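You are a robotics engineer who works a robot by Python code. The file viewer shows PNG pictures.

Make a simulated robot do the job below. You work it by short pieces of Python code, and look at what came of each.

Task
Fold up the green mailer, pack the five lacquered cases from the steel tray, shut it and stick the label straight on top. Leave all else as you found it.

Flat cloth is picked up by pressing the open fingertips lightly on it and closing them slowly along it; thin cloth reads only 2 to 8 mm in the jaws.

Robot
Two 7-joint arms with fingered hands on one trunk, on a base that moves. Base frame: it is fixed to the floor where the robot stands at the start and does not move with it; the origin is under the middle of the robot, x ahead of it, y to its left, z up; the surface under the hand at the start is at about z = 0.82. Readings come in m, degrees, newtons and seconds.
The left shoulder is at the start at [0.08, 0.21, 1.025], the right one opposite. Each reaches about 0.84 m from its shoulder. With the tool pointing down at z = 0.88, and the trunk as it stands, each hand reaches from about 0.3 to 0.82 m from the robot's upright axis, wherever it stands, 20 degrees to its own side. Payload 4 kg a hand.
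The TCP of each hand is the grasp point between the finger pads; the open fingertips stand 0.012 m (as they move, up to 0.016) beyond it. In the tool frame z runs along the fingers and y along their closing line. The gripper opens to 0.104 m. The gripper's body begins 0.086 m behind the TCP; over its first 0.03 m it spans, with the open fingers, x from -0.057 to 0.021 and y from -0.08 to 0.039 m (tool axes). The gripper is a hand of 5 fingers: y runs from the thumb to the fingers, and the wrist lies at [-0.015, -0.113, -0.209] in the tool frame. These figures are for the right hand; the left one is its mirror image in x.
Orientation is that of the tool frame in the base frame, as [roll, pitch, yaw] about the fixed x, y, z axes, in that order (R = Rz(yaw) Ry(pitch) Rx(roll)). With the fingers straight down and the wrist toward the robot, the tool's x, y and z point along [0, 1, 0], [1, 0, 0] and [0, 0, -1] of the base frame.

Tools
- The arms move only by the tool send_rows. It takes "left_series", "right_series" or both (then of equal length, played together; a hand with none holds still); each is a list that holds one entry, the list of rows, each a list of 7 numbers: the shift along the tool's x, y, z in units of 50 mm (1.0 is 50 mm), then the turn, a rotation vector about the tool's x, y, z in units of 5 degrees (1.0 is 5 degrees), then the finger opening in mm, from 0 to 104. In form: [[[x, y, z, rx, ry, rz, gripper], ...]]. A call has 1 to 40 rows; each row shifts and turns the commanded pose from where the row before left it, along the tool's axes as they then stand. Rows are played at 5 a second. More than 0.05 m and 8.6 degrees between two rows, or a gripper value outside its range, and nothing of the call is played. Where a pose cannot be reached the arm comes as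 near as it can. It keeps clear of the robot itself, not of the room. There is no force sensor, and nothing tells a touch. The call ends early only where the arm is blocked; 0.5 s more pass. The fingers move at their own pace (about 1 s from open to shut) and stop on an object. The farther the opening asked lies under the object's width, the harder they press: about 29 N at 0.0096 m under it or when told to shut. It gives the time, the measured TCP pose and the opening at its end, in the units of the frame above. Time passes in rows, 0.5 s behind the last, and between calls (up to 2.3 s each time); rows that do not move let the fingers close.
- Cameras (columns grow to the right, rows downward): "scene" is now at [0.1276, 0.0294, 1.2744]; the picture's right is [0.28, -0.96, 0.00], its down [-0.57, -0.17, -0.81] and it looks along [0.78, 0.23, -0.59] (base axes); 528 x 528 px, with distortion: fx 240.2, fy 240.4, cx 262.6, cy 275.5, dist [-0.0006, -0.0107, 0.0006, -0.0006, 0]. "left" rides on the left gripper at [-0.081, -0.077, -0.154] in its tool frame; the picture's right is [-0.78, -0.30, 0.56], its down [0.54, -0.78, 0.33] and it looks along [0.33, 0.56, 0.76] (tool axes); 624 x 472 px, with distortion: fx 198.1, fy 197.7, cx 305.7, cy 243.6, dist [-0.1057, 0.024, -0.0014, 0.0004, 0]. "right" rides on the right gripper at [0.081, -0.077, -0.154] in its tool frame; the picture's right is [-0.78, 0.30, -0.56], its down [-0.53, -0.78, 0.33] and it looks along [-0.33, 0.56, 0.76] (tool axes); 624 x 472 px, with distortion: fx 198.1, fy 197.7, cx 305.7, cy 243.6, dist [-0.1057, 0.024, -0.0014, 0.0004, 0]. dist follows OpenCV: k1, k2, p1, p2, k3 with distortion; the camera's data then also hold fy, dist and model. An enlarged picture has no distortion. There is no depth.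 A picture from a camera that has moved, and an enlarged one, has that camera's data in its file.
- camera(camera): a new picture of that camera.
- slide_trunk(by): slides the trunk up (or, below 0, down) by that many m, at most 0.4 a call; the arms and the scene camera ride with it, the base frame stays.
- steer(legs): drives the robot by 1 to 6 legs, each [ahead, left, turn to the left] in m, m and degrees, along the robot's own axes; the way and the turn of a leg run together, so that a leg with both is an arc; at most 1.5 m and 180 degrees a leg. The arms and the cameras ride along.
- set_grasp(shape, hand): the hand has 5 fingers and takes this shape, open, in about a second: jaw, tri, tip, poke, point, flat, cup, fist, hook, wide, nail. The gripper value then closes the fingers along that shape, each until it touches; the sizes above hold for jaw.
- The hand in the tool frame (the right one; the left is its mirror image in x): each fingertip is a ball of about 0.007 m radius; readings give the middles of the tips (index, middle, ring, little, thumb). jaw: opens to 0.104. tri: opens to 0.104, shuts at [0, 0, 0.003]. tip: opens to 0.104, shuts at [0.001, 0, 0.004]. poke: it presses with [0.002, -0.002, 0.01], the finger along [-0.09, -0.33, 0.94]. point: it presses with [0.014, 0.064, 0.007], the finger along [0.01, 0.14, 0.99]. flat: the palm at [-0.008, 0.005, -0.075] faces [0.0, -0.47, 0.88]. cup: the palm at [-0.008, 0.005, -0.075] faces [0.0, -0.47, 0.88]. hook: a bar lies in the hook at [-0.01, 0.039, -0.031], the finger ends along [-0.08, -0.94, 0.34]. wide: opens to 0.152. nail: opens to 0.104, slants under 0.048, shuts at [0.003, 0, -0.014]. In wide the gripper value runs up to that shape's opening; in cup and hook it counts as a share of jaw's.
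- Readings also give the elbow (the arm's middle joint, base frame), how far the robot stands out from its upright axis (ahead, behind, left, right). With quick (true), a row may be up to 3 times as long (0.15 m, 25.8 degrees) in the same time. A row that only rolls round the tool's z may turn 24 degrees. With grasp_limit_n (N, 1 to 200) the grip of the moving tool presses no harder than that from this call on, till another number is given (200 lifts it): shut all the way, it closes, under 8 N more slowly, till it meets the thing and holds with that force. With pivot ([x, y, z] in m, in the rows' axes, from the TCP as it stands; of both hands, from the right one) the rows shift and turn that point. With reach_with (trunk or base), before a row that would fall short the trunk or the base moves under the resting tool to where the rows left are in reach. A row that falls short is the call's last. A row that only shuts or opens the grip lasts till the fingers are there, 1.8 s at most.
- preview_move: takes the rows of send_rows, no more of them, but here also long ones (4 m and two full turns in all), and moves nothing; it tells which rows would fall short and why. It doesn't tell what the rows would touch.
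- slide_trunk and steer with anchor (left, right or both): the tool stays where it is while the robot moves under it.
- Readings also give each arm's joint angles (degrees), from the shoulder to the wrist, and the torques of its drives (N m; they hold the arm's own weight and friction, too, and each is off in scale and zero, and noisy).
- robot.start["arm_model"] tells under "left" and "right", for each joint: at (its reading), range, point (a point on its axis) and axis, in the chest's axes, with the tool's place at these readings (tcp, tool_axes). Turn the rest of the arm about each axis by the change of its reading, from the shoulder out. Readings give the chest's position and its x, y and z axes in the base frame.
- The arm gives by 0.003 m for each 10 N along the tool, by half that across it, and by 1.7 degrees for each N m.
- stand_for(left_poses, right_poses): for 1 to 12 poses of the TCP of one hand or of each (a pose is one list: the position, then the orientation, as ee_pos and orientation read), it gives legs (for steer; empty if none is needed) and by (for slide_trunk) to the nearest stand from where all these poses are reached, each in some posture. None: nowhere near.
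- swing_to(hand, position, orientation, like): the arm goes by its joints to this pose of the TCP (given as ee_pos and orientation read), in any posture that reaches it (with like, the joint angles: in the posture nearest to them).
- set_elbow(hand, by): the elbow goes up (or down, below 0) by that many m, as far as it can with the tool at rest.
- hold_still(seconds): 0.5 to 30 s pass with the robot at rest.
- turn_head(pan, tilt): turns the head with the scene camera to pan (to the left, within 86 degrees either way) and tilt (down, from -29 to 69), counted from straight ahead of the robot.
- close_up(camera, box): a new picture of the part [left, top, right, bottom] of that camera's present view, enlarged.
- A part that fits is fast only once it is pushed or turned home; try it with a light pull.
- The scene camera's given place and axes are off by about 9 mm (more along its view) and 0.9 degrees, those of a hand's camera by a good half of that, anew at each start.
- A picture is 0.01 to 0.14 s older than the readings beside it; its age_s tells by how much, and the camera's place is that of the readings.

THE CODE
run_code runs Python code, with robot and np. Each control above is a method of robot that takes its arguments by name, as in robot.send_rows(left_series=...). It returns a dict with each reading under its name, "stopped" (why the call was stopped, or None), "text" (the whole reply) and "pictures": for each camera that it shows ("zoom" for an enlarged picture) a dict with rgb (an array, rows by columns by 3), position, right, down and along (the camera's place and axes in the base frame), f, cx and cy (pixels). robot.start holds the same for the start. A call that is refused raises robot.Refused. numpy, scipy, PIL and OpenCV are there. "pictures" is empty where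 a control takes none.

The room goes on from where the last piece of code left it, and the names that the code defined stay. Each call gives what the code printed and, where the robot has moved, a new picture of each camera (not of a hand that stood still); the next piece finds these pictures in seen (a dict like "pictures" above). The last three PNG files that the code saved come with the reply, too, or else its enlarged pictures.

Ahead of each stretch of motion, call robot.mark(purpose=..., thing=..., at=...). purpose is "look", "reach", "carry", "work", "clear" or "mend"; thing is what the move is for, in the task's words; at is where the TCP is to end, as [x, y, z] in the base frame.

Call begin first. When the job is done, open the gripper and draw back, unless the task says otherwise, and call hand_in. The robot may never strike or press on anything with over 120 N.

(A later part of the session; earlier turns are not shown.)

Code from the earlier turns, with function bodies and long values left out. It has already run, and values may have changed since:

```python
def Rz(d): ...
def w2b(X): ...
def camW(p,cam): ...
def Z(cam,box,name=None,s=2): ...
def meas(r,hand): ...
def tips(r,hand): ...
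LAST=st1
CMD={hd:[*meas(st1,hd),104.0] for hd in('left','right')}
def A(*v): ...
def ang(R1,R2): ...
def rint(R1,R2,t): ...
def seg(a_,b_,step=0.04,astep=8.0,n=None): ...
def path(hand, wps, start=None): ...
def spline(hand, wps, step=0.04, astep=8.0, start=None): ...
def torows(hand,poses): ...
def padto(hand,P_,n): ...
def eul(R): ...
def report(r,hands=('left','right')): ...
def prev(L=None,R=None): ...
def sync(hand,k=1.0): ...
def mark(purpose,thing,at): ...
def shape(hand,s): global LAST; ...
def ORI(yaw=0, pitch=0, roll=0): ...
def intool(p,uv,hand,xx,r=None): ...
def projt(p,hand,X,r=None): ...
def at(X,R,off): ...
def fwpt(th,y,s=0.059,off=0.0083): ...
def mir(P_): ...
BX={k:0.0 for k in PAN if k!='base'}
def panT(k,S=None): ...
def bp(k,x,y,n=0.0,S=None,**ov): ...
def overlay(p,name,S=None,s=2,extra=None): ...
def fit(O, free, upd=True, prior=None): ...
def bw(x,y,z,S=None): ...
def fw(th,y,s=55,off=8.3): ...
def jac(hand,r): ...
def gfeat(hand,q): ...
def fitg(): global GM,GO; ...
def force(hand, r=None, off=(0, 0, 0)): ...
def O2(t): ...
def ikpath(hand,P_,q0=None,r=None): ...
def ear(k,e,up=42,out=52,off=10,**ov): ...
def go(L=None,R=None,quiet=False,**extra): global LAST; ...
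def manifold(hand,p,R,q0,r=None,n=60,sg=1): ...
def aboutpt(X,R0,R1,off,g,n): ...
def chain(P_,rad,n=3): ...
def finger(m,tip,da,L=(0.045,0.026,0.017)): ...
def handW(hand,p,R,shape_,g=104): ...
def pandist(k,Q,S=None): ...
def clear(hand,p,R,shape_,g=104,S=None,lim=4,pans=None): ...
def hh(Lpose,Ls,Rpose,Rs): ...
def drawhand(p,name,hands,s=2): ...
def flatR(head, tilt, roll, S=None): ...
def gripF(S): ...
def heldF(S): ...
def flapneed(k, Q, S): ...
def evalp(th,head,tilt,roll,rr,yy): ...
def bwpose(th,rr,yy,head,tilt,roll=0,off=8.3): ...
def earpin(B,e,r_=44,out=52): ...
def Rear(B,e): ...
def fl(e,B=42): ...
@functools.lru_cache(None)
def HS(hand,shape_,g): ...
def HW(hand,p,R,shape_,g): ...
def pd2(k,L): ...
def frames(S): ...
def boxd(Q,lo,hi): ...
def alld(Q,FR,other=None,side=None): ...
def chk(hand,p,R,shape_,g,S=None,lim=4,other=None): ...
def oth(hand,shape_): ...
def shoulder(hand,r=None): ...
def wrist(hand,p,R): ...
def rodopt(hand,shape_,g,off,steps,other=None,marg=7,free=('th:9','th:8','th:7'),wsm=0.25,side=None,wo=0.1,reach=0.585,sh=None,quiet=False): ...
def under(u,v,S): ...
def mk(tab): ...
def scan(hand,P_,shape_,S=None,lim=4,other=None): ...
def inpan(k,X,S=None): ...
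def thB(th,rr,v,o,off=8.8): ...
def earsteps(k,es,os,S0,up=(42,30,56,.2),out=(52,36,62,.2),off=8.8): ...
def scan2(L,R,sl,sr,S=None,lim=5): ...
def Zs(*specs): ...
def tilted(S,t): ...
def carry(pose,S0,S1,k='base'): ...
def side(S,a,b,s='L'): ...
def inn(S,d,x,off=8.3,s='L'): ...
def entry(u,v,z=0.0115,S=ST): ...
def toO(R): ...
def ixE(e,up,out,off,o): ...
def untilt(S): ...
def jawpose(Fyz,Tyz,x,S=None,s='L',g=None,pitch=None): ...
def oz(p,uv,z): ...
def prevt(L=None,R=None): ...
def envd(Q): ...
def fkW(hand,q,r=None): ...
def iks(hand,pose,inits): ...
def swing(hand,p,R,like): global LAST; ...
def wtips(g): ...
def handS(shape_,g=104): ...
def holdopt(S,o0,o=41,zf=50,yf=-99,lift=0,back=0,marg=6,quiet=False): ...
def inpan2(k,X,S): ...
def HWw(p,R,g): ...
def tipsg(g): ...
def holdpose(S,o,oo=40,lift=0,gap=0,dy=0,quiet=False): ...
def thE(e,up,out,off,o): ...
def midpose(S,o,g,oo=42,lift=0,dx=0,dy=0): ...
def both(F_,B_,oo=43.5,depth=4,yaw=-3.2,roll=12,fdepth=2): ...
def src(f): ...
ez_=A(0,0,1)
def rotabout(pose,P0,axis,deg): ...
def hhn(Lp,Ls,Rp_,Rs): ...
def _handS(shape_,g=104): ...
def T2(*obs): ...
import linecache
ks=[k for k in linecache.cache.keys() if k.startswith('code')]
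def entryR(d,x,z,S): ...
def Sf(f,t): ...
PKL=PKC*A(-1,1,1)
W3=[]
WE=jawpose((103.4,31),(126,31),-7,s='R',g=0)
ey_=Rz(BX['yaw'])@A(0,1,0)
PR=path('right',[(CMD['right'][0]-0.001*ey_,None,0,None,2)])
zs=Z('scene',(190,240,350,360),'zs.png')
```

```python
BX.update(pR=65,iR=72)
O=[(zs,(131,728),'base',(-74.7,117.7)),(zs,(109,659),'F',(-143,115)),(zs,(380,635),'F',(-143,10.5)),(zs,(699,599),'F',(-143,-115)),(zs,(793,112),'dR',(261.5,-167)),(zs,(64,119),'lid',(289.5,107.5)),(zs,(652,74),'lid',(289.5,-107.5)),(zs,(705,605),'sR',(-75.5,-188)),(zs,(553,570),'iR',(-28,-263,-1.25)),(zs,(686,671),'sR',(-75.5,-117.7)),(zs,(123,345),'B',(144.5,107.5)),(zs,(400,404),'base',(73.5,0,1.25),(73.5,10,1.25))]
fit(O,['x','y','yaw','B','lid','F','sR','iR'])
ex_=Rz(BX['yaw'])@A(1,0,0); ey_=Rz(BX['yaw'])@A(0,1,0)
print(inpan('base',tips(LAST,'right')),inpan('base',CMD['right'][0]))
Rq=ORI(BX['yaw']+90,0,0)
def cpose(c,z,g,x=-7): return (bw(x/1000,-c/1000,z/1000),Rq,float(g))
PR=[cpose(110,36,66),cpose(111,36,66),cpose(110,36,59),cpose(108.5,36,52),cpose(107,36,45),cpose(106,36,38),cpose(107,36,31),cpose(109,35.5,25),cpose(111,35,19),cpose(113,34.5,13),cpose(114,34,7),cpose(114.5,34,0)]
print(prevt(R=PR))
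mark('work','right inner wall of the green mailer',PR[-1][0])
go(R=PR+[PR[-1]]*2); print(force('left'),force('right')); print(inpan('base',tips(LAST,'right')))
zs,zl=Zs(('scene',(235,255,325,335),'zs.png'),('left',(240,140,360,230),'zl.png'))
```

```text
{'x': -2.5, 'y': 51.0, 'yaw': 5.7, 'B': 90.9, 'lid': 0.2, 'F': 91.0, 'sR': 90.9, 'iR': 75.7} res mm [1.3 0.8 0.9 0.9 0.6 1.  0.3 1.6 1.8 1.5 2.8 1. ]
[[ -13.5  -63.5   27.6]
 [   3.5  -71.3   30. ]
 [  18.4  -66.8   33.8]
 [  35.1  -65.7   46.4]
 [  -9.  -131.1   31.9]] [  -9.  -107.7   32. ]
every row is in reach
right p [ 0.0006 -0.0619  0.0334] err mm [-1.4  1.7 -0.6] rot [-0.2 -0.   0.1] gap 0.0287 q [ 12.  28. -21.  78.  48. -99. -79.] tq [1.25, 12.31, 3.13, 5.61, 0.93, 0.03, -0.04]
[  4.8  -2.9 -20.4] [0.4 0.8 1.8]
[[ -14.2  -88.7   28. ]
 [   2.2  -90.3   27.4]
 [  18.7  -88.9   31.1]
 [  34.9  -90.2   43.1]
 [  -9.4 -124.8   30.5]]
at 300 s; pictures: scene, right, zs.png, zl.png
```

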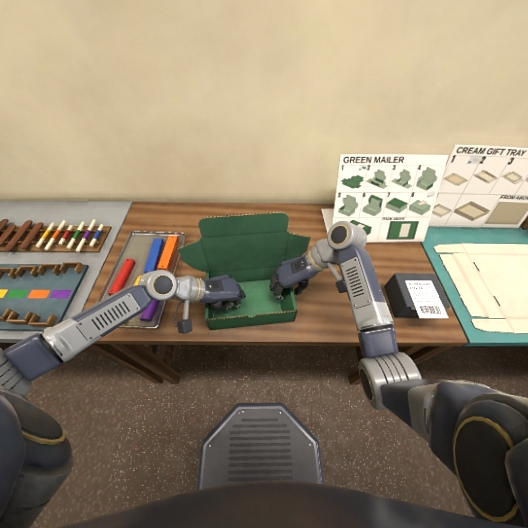

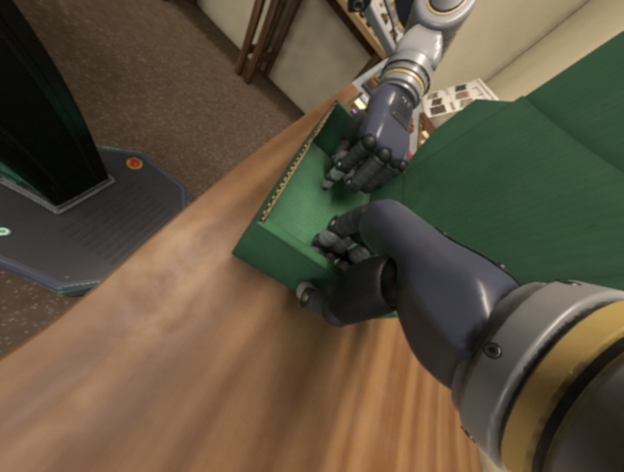

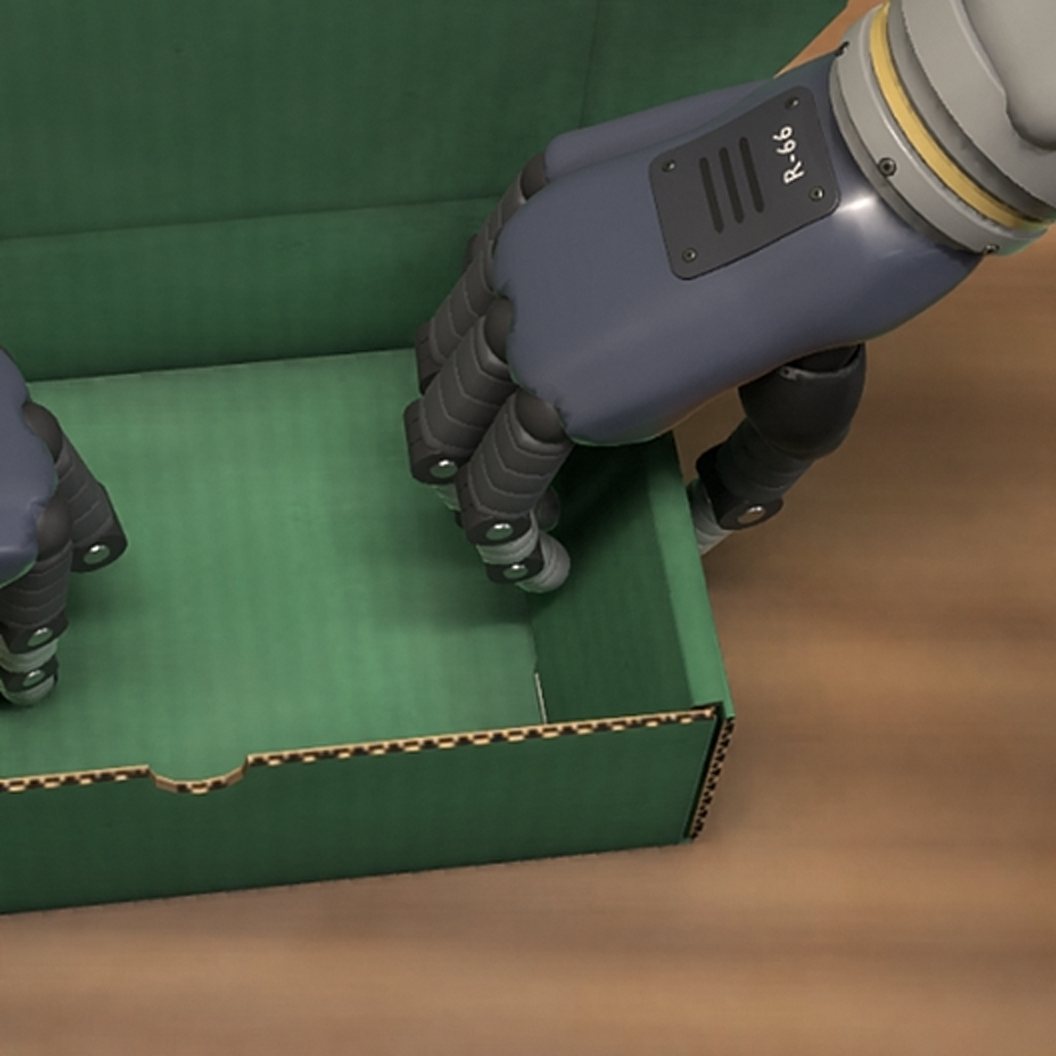

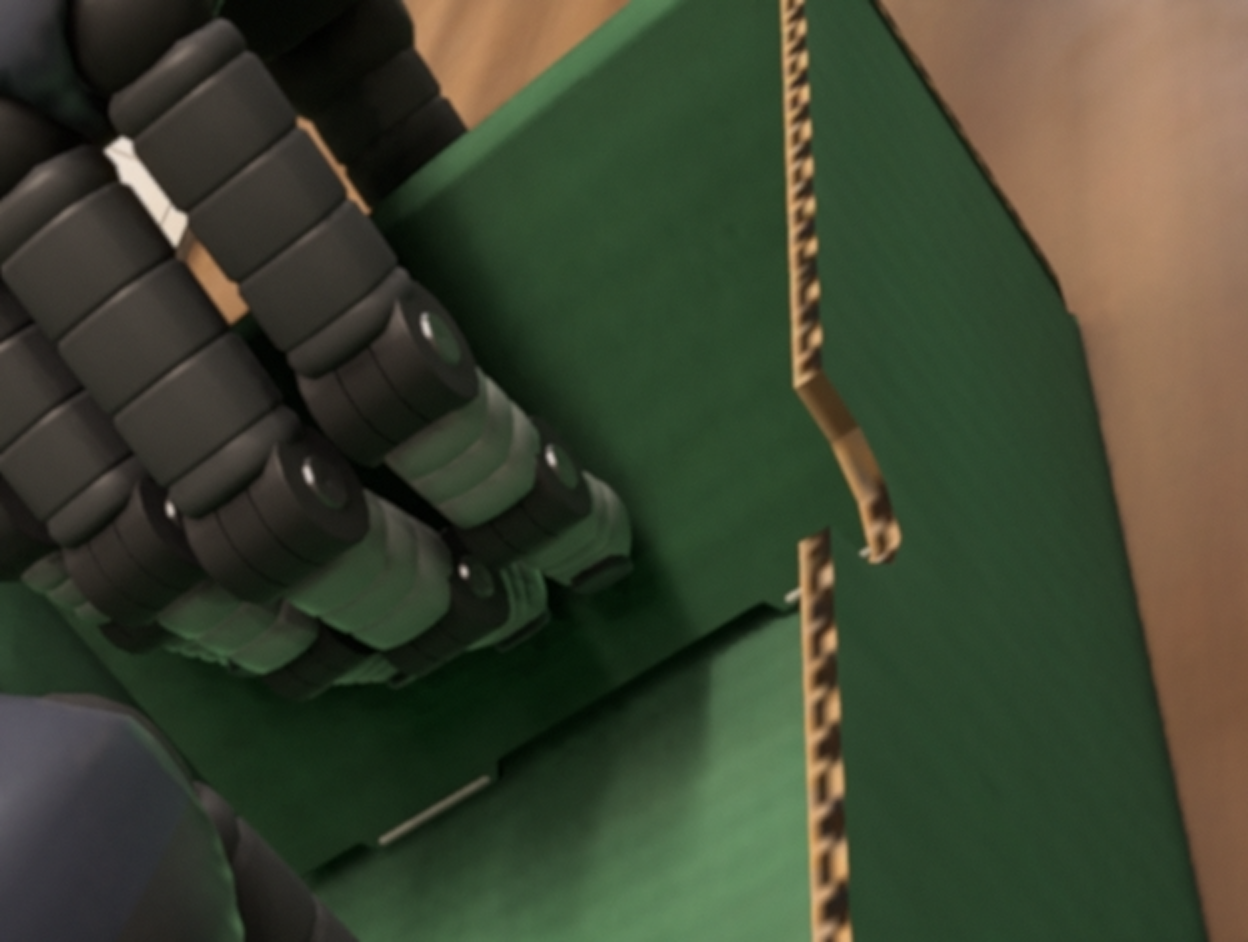

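```python
zs2,zl2=Zs(('scene',(235,255,325,335),'zs.png'),('left',(240,140,360,230),'zl.png'))
```

```text
at 300 s; pictures: zs.png, zl.png
```

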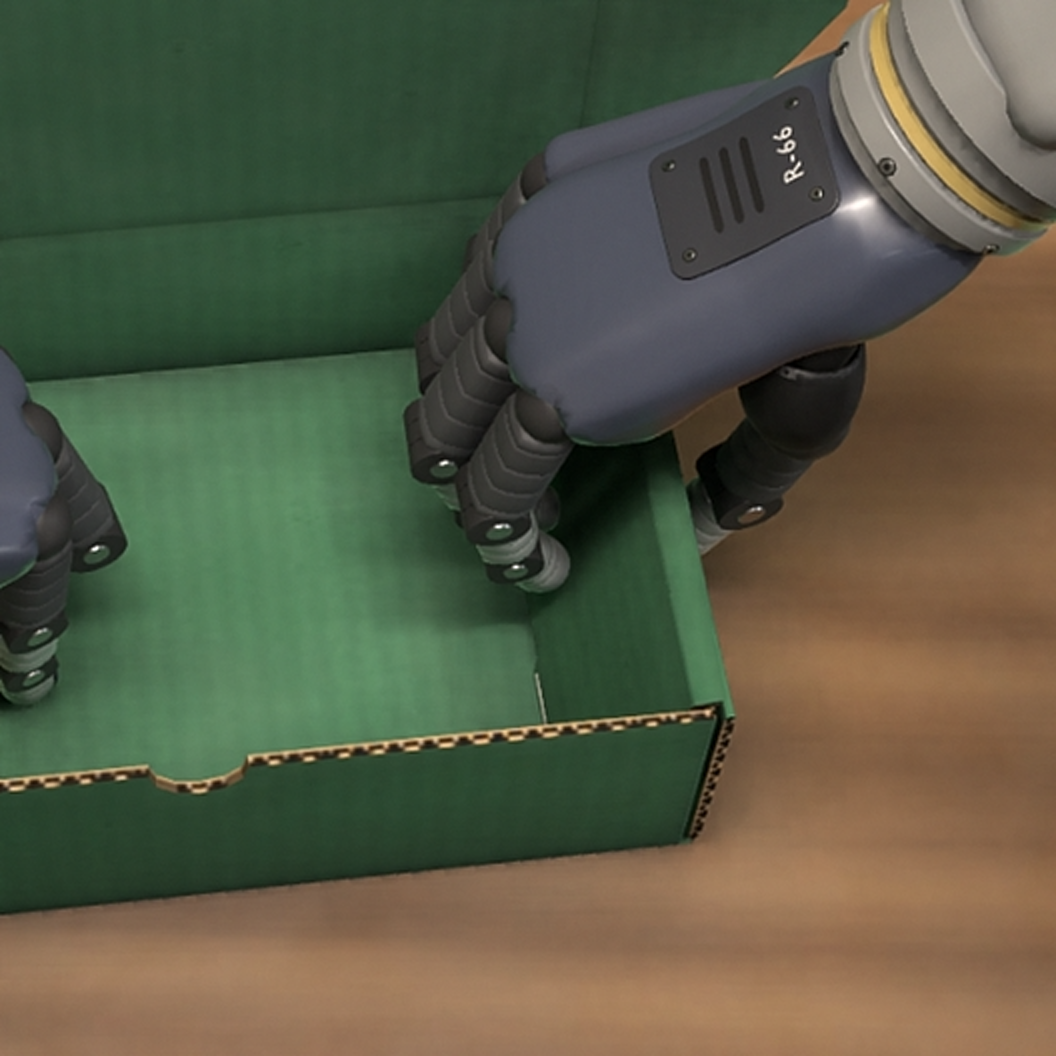

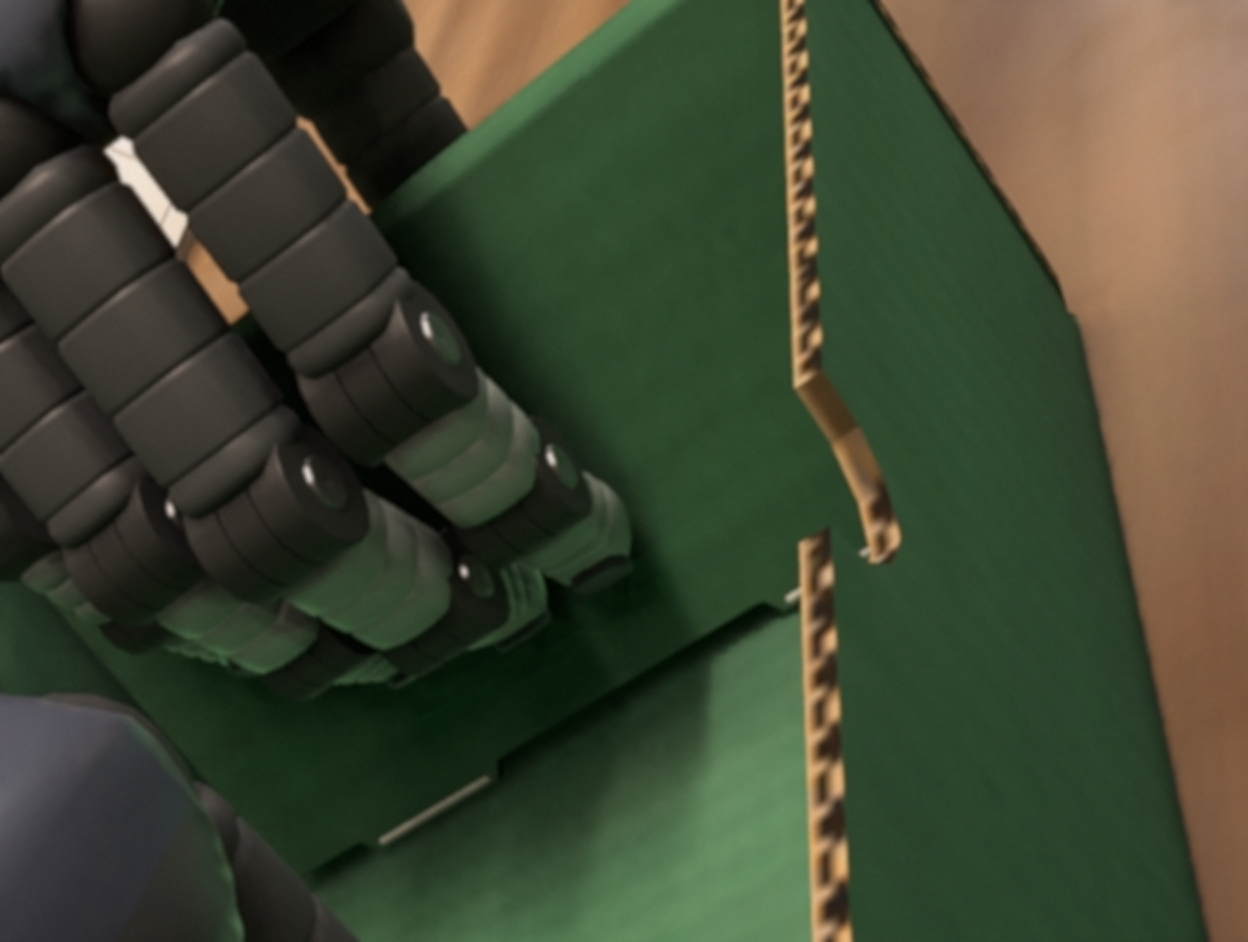

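```python
X,e=T2((zs,(537,674)),(zl,(788,598))); print(inpan('base',X),e)
X,e=T2((zs,(826-580,760)),(zl,(803,381))); print('notch corner (-74.7,-10.5,68.3)',inpan('base',X),e)
O=[(zs,(537,674),'iR',(-29,-262.7,-1.25)),(zl,(788,598),'iR',(-29,-262.7,-1.25)),(zl,(489,779),'iR',(29,-262.7,-1.25)),(zl,(382,841),'iR',(50,-262.7,-1.25)),(zs,(246,761),'F',(-143,-10.5)),(zl,(806,381),'F',(-143,-10.5)),(zs,(718,713),'F',(-143,-115)),(zs,(730,718),'sR',(-75.5,-188)),(zs,(697,838),'sR',(-75.5,-117.7)),(zs,(200,369),'base',(73.5,0,1.25),(73.5,10,1.25)),(zs,(690,690),'iR',(-60,-194,-1.25),(-50,-194,-1.25)),(zl,(1076,317),'sR',(-75.5,-117.7,-1.25))]
BX.update(pR=75,iR=85)
fit(O,['x','y','yaw','F','sR','pR','iR']); print(inpan('base',bp('iR',-40,-264)),inpan('base',bp('iR',-40,-194)))
z3=Z('scene',(285,295,310,320),'zs.png')
```

```text
[-28.7 -87.8   3.7] [0.3 0.3]
notch corner (-74.7,-10.5,68.3) [-74.4 -10.5  69.3] [0.2 0.2]
{'x': -3.0, 'y': 50.3, 'yaw': 5.9, 'F': 90.8, 'sR': 90.7, 'pR': 113.0, 'iR': 46.8} res mm [1.  0.4 1.4 0.1 1.  0.4 0.2 0.8 1.6 0.2 0.1 1.1]
[-40.  -87.9   1.9] [ -40.  -111.4   67.9]
at 300 s; pictures: zs.png
```

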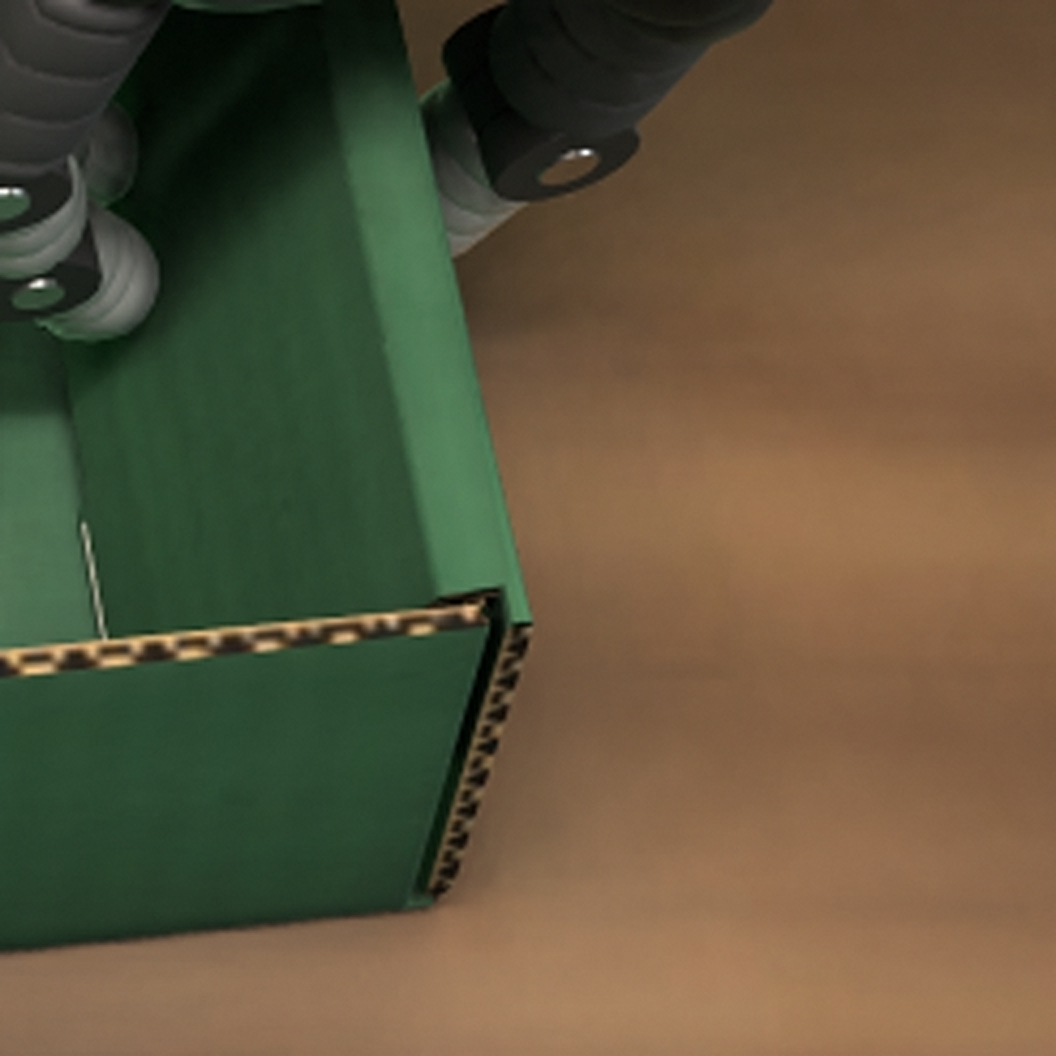

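```python
BX.update(pR=92,iR=69)
ex_=Rz(BX['yaw'])@A(1,0,0); ey_=Rz(BX['yaw'])@A(0,1,0)
def cpose(c,z,g,pt=0,x=-7): return (bw(x/1000,-c/1000,z/1000),ORI(BX['yaw']+90,pt,0),float(g))
PR=[cpose(109,30,35),cpose(106.5,25,35),cpose(106.5,24,31),cpose(107,24,27),cpose(108.5,25,23,1),cpose(110.5,26.5,19,2.5),cpose(112,28,15.5,4),cpose(113.5,29.5,12,5.5),cpose(114.5,31,8.5,6.5),cpose(115,32,5,7),cpose(115,32,0,7)]
print(prevt(R=PR))
mark('work','right inner wall of the green mailer',PR[-1][0])
go(R=PR+[PR[-1]]*2); print(force('left'),force('right')); print(inpan('base',tips(LAST,'right')))
zs,zl=Zs(('scene',(255,270,315,330),'zs.png'),('left',(240,140,360,230),'zl.png'))
```

```text
every row is in reach
right p [ 0.002  -0.0657  0.0295] err mm [ 0.1 -0.9 -2.5] rot [-0.3  0.2  0.1] gap 0.0114 q [ 14.  28. -19.  74.  53. -99. -84.] tq [-1.08, 12.92, 2.73, 7.39, 3.23, -0.27, 0.23]
[  3.7  -4.9 -23. ] [-2.2  6.3  9. ]
[[ -13.  -103.6   25.6]
 [   3.  -103.8   25.7]
 [  19.3 -103.3   29.8]
 [  36.1 -103.2   40.7]
 [  -7.  -121.4   25.8]]
at 303 s; pictures: scene, right, zs.png, zl.png
```

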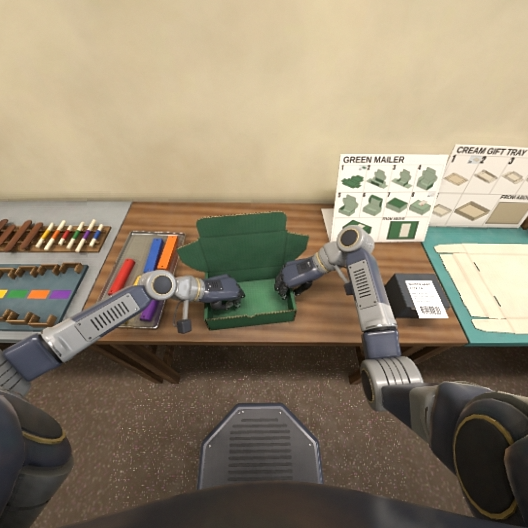

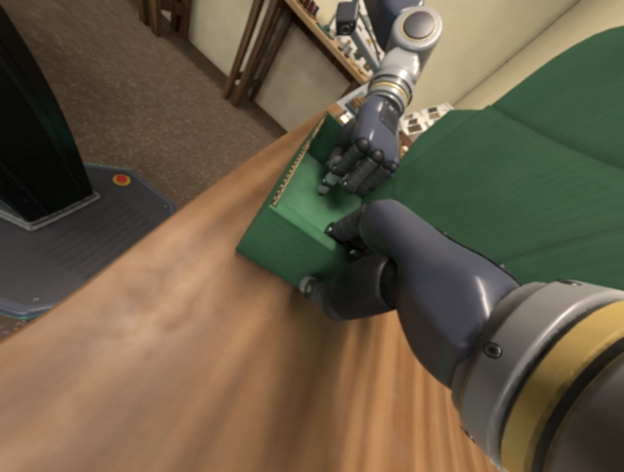

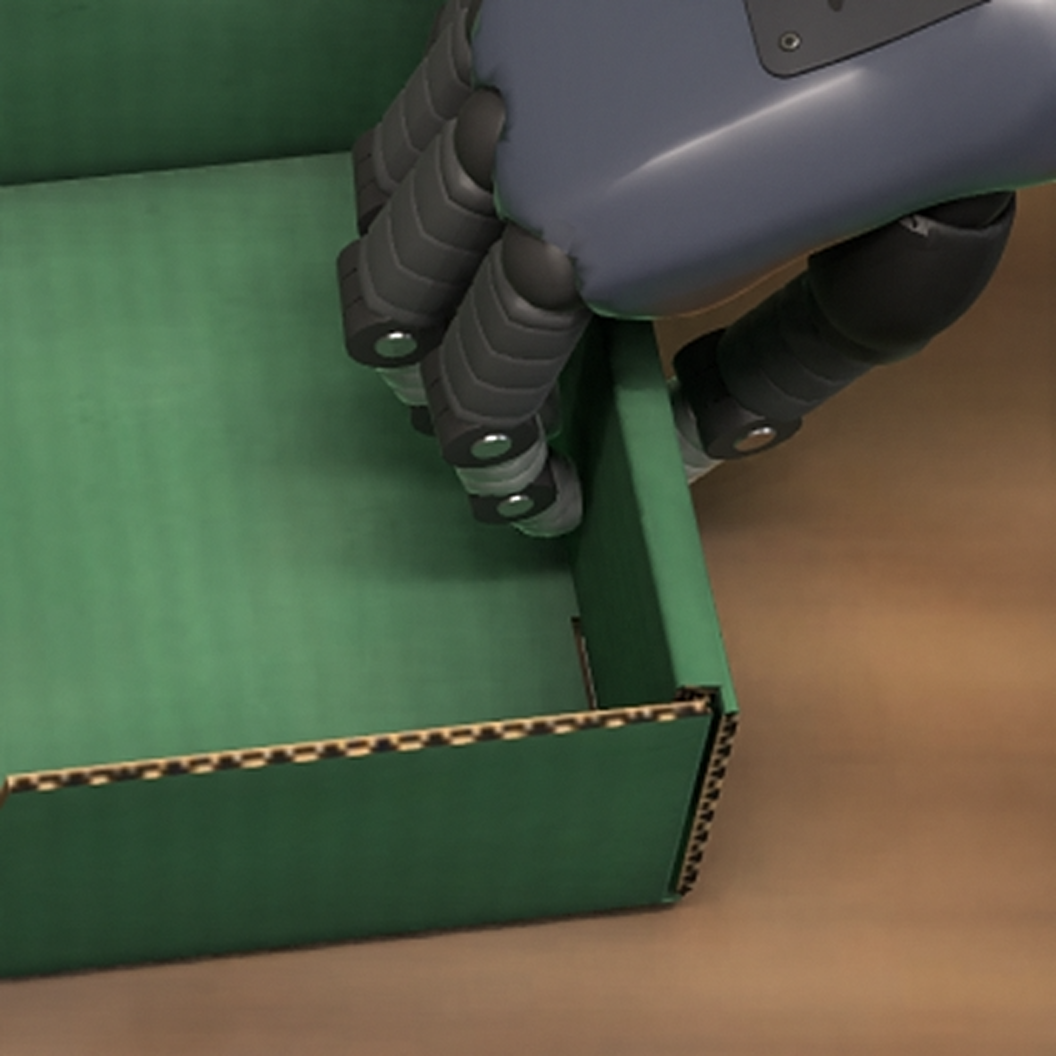

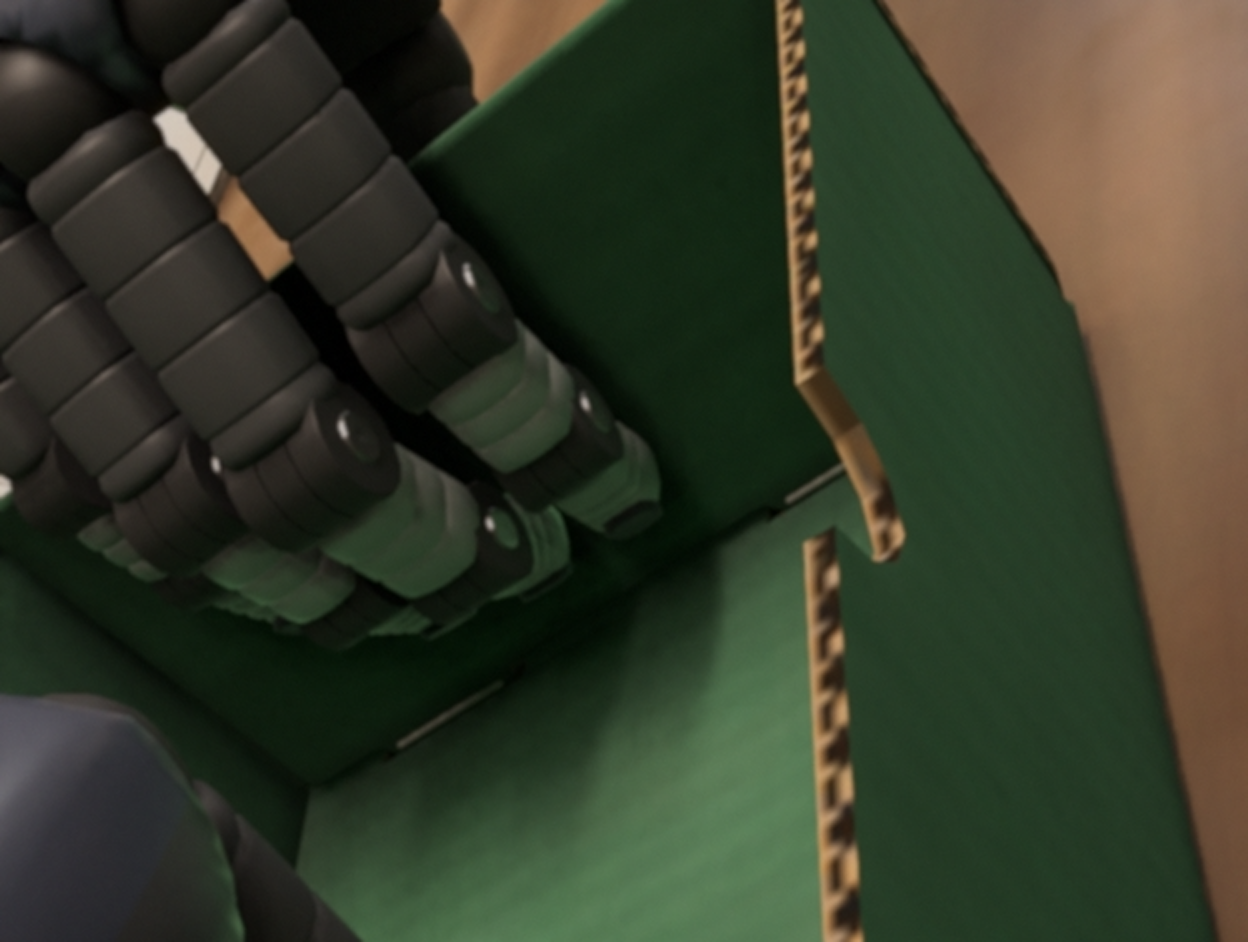

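```python
w=cpose(115.8,14,0,2)
PR=path('right',[(*w,None,5)])
mark('work','right inner wall tabs of the green mailer',w[0])
go(R=PR); print(force('left'),force('right')); print(inpan('base',tips(LAST,'right')))
zs,zl=Zs(('scene',(280,290,310,320),'zs.png'),('left',(270,165,335,220),'zl.png'))
```

```text
right p [ 0.0036 -0.067   0.0226] err mm [ 1.7 -1.3  8.6] rot [ 0.5 -0.7  0.4] gap 0.012 q [ 13.  28. -20.  75.  49. -98. -83.] tq [-1.06, 6.0, 0.71, 0.51, -0.57, 0.49, -0.05]
[  0.3  -3.8 -18.3] [  1.6   5.8 -18.1]
[[ -10.9 -105.2   19.1]
 [   5.9 -105.4   19. ]
 [  20.8 -104.5   22.4]
 [  37.5 -105.    33.8]
 [  -5.4 -123.    19.4]]
at 304 s; pictures: scene, right, zs.png, zl.png
```

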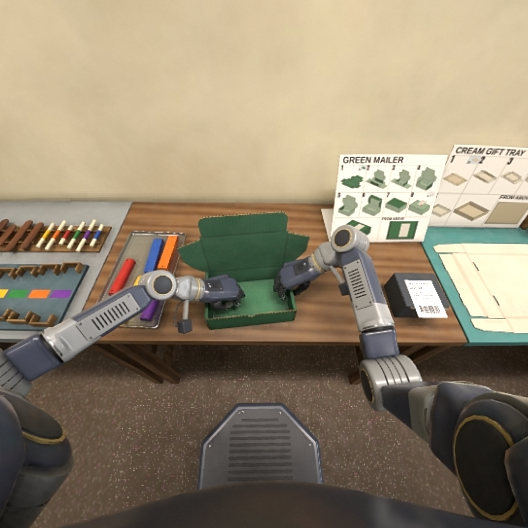

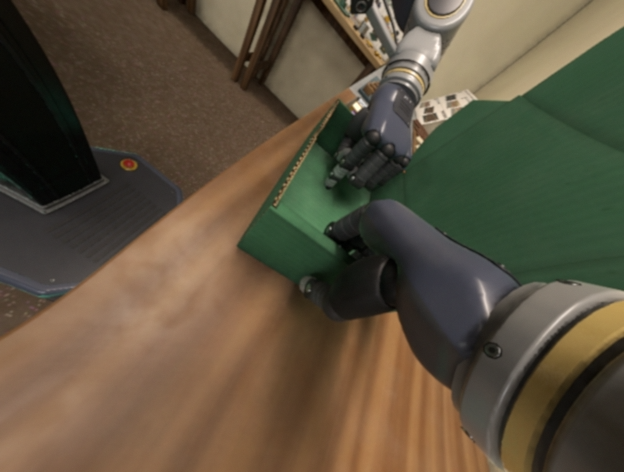

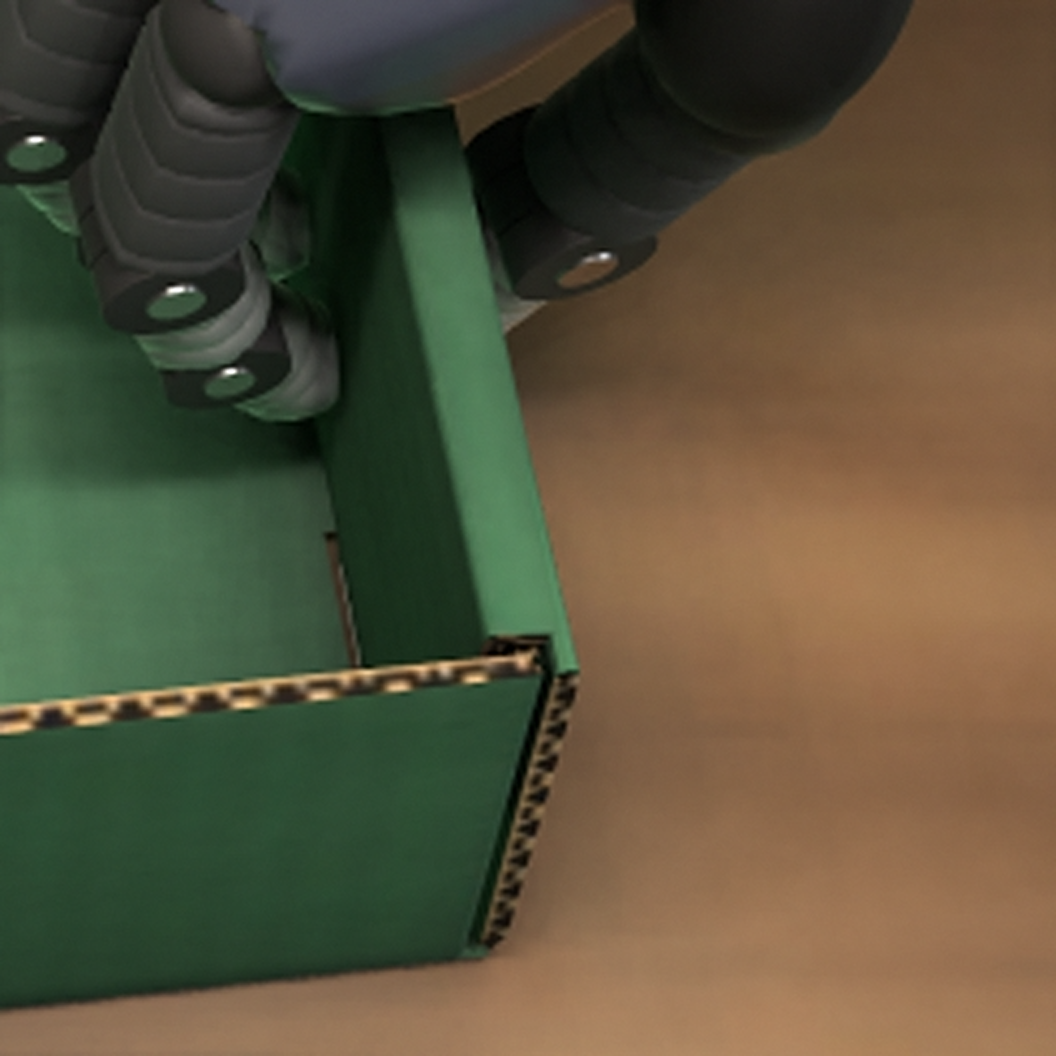

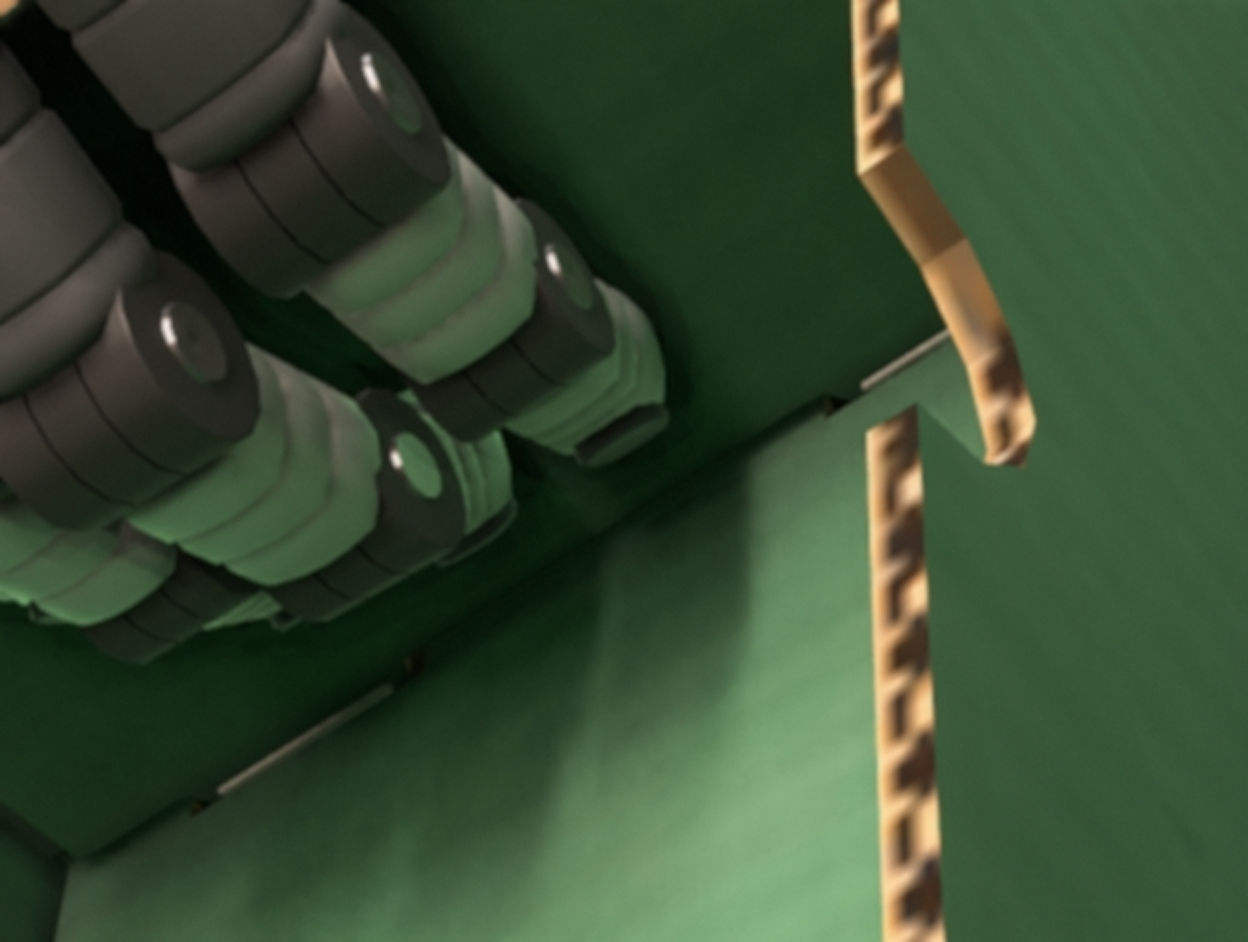

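```python
O=[(zs,(540,657),'F',(-143,-115)),(zs,(568,676),'sR',(-75.5,-188)),(zs,(493,945),'sR',(-75.5,-117.7)),(zs,(200,696),'F',(-143,-80),(-143,-70)),(zl,(880,162),'F',(-143,-10.5)),(zl,(892,420),'F',(-143,10.5)),(zl,(70,857),'base',(73.5,-110.4,1.25))]
BX.update(pR=80,iR=99); fit(O,['x','y','yaw','F','sR'])
ex_=Rz(BX['yaw'])@A(1,0,0); ey_=Rz(BX['yaw'])@A(0,1,0)
Rp=ORI(BX['yaw']-27,28,6); pp=at(bp('base',-56,-112.6,73+7),Rp,PKL)
Rq_=(*meas(LAST,'right'),9.)
print(hhn((pp,Rp,0),'poke',Rq_,'jaw'),chk('left',pp,Rp,'poke',0,lim=8))
p0,R0,_=CMD['left']
PL=spline('left',[(p0+A(0,0,0.03),R0,104),(p0+A(-0.008,-0.02,0.088),rint(R0,Rp,0.25),104),(pp+A(-0.010,0.04,0.028),rint(R0,Rp,0.9),104),(pp+0.005*ez_,Rp,104)],step=0.026)
scan2(PL[1:],None,'poke','jaw',lim=8); print(len(PL),prevt(L=PL))
mark('reach','green mailer right wall top',pp)
go(L=PL)
print(inpan('base',tips(LAST,'left'))[0])
zl,zr=Zs(('left',(284,250,374,318),'zl.png'),('right',(224,170,364,310),'zr.png'))
```

```text
{'x': -1.9, 'y': 49.8, 'yaw': 5.4, 'F': 90.8, 'sR': 91.3} res mm [1.8 0.  2.3 0.9 1.4 1.7 2.7]
13 Lf1:3 Rpalm:1 f0:9-eFR 7 f0:9-sR 2 f0:9-pR 1 f0:9-iR 1
8 L [-0.05  -0.064  0.09 ] f0:9-sR 7 f0:9-pR 6 f0:9-iR 6 | R [ 0.004 -0.067  0.023]  | hh 15
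10 every row is in reach
left p [-0.0506 -0.0636  0.0905] err mm [-0.2  0.9  0.8] rot [-0.3  0.   0.1] gap 0.0 q [  65.    1. -123.  106.  -44.  -56.   42.] tq [0.48, -2.66, -0.45, 4.69, -0.76, 0.81, -0.04]
[ -58.7 -110.4   85.5]
at 308 s; pictures: scene, left, zl.png, zr.png
```

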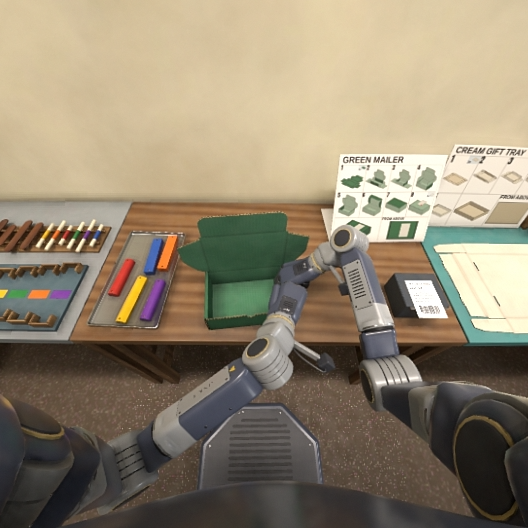

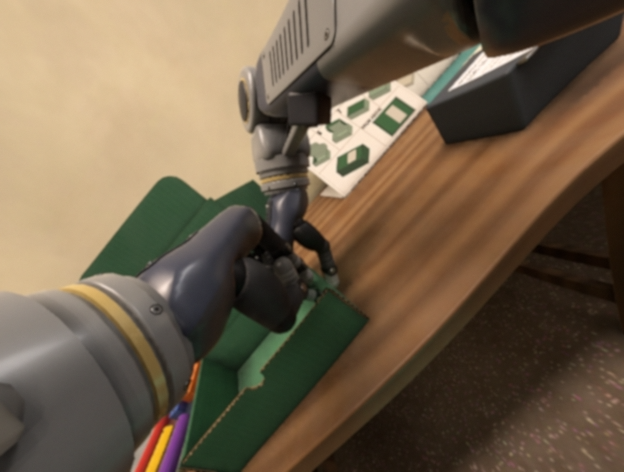

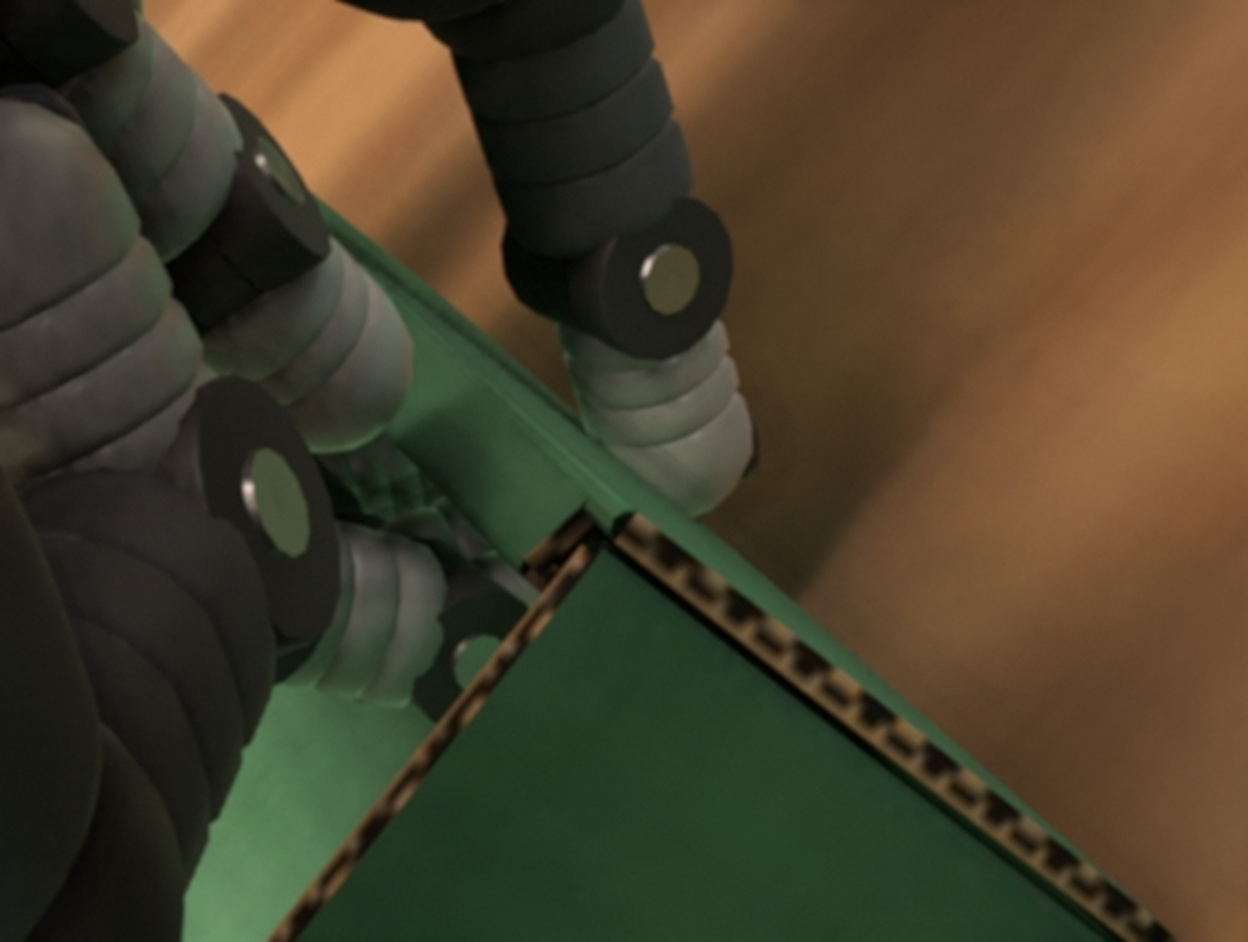

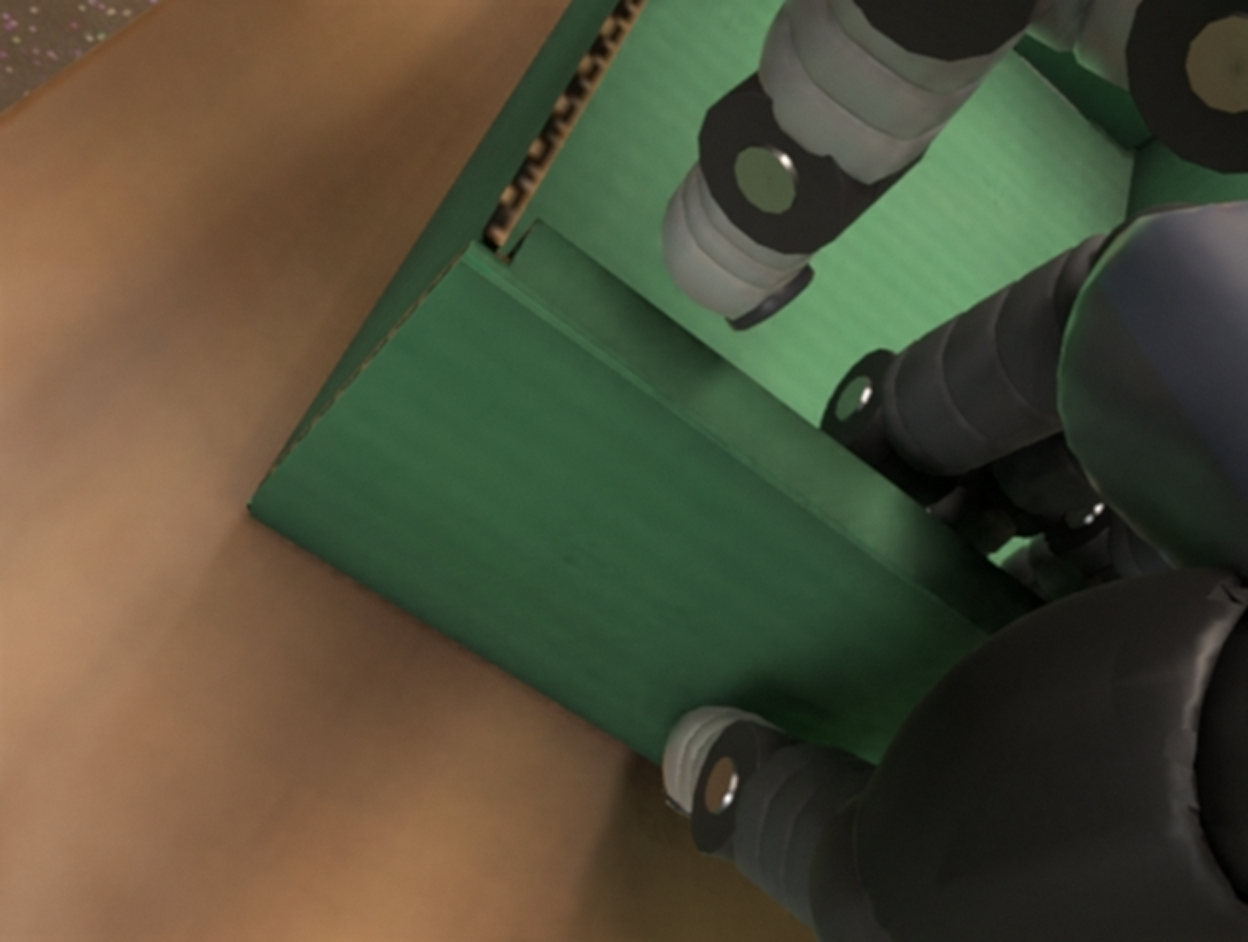

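```python
for nm,a,b in(('tip',(325,362),(735,245)),('ridge',(524,567),(540,219)),('outer',(584,505),(509,265)),('sRtop',(637,513),(470,243))):
    X,e=T2((zl,a),(zr,b)); print(nm,inpan('base',X),e)
```

```text
tip [ -57.  -111.1   86.5] [0.6 0.6]
ridge [ -71.4 -109.2   71.4] [0.4 0.4]
outer [ -71.5 -115.5   70.6] [0.6 0.6]
sRtop [ -76.1 -117.2   70.6] [0.2 0.2]
at 308 s; pictures: none, as the robot has not moved
```

```python
p=CMD['left'][0]-0.031*ez_-0.002*ex_+0.003*ey_
mark('work','green mailer right wall top',p)
go(L=path('left',[(CMD['left'][0]-0.009*ez_,None,None,None,2),(p,None,None,None,5)]))
print(inpan('base',tips(LAST,'left'))[0],force('left'),force('right'))
zl,zr=Zs(('left',(284,250,374,318),'zl.png'),('right',(224,170,364,310),'zr.png'))
```

```text
left p [-0.055  -0.0628  0.0783] err mm [-2.3 -1.1 19.6] rot [-1.4 -1.4 -0.2] gap 0.0 q [  62.    6. -125.  104.  -47.  -55.   51.] tq [0.55, 2.06, -1.05, -7.74, 2.6, -3.09, -0.41]
[ -59.8 -111.    74.5] [ -2.1   3.1 -28.2] [ -0.3   4.6 -14.9]
at 309 s; pictures: scene, left, zl.png, zr.png
```

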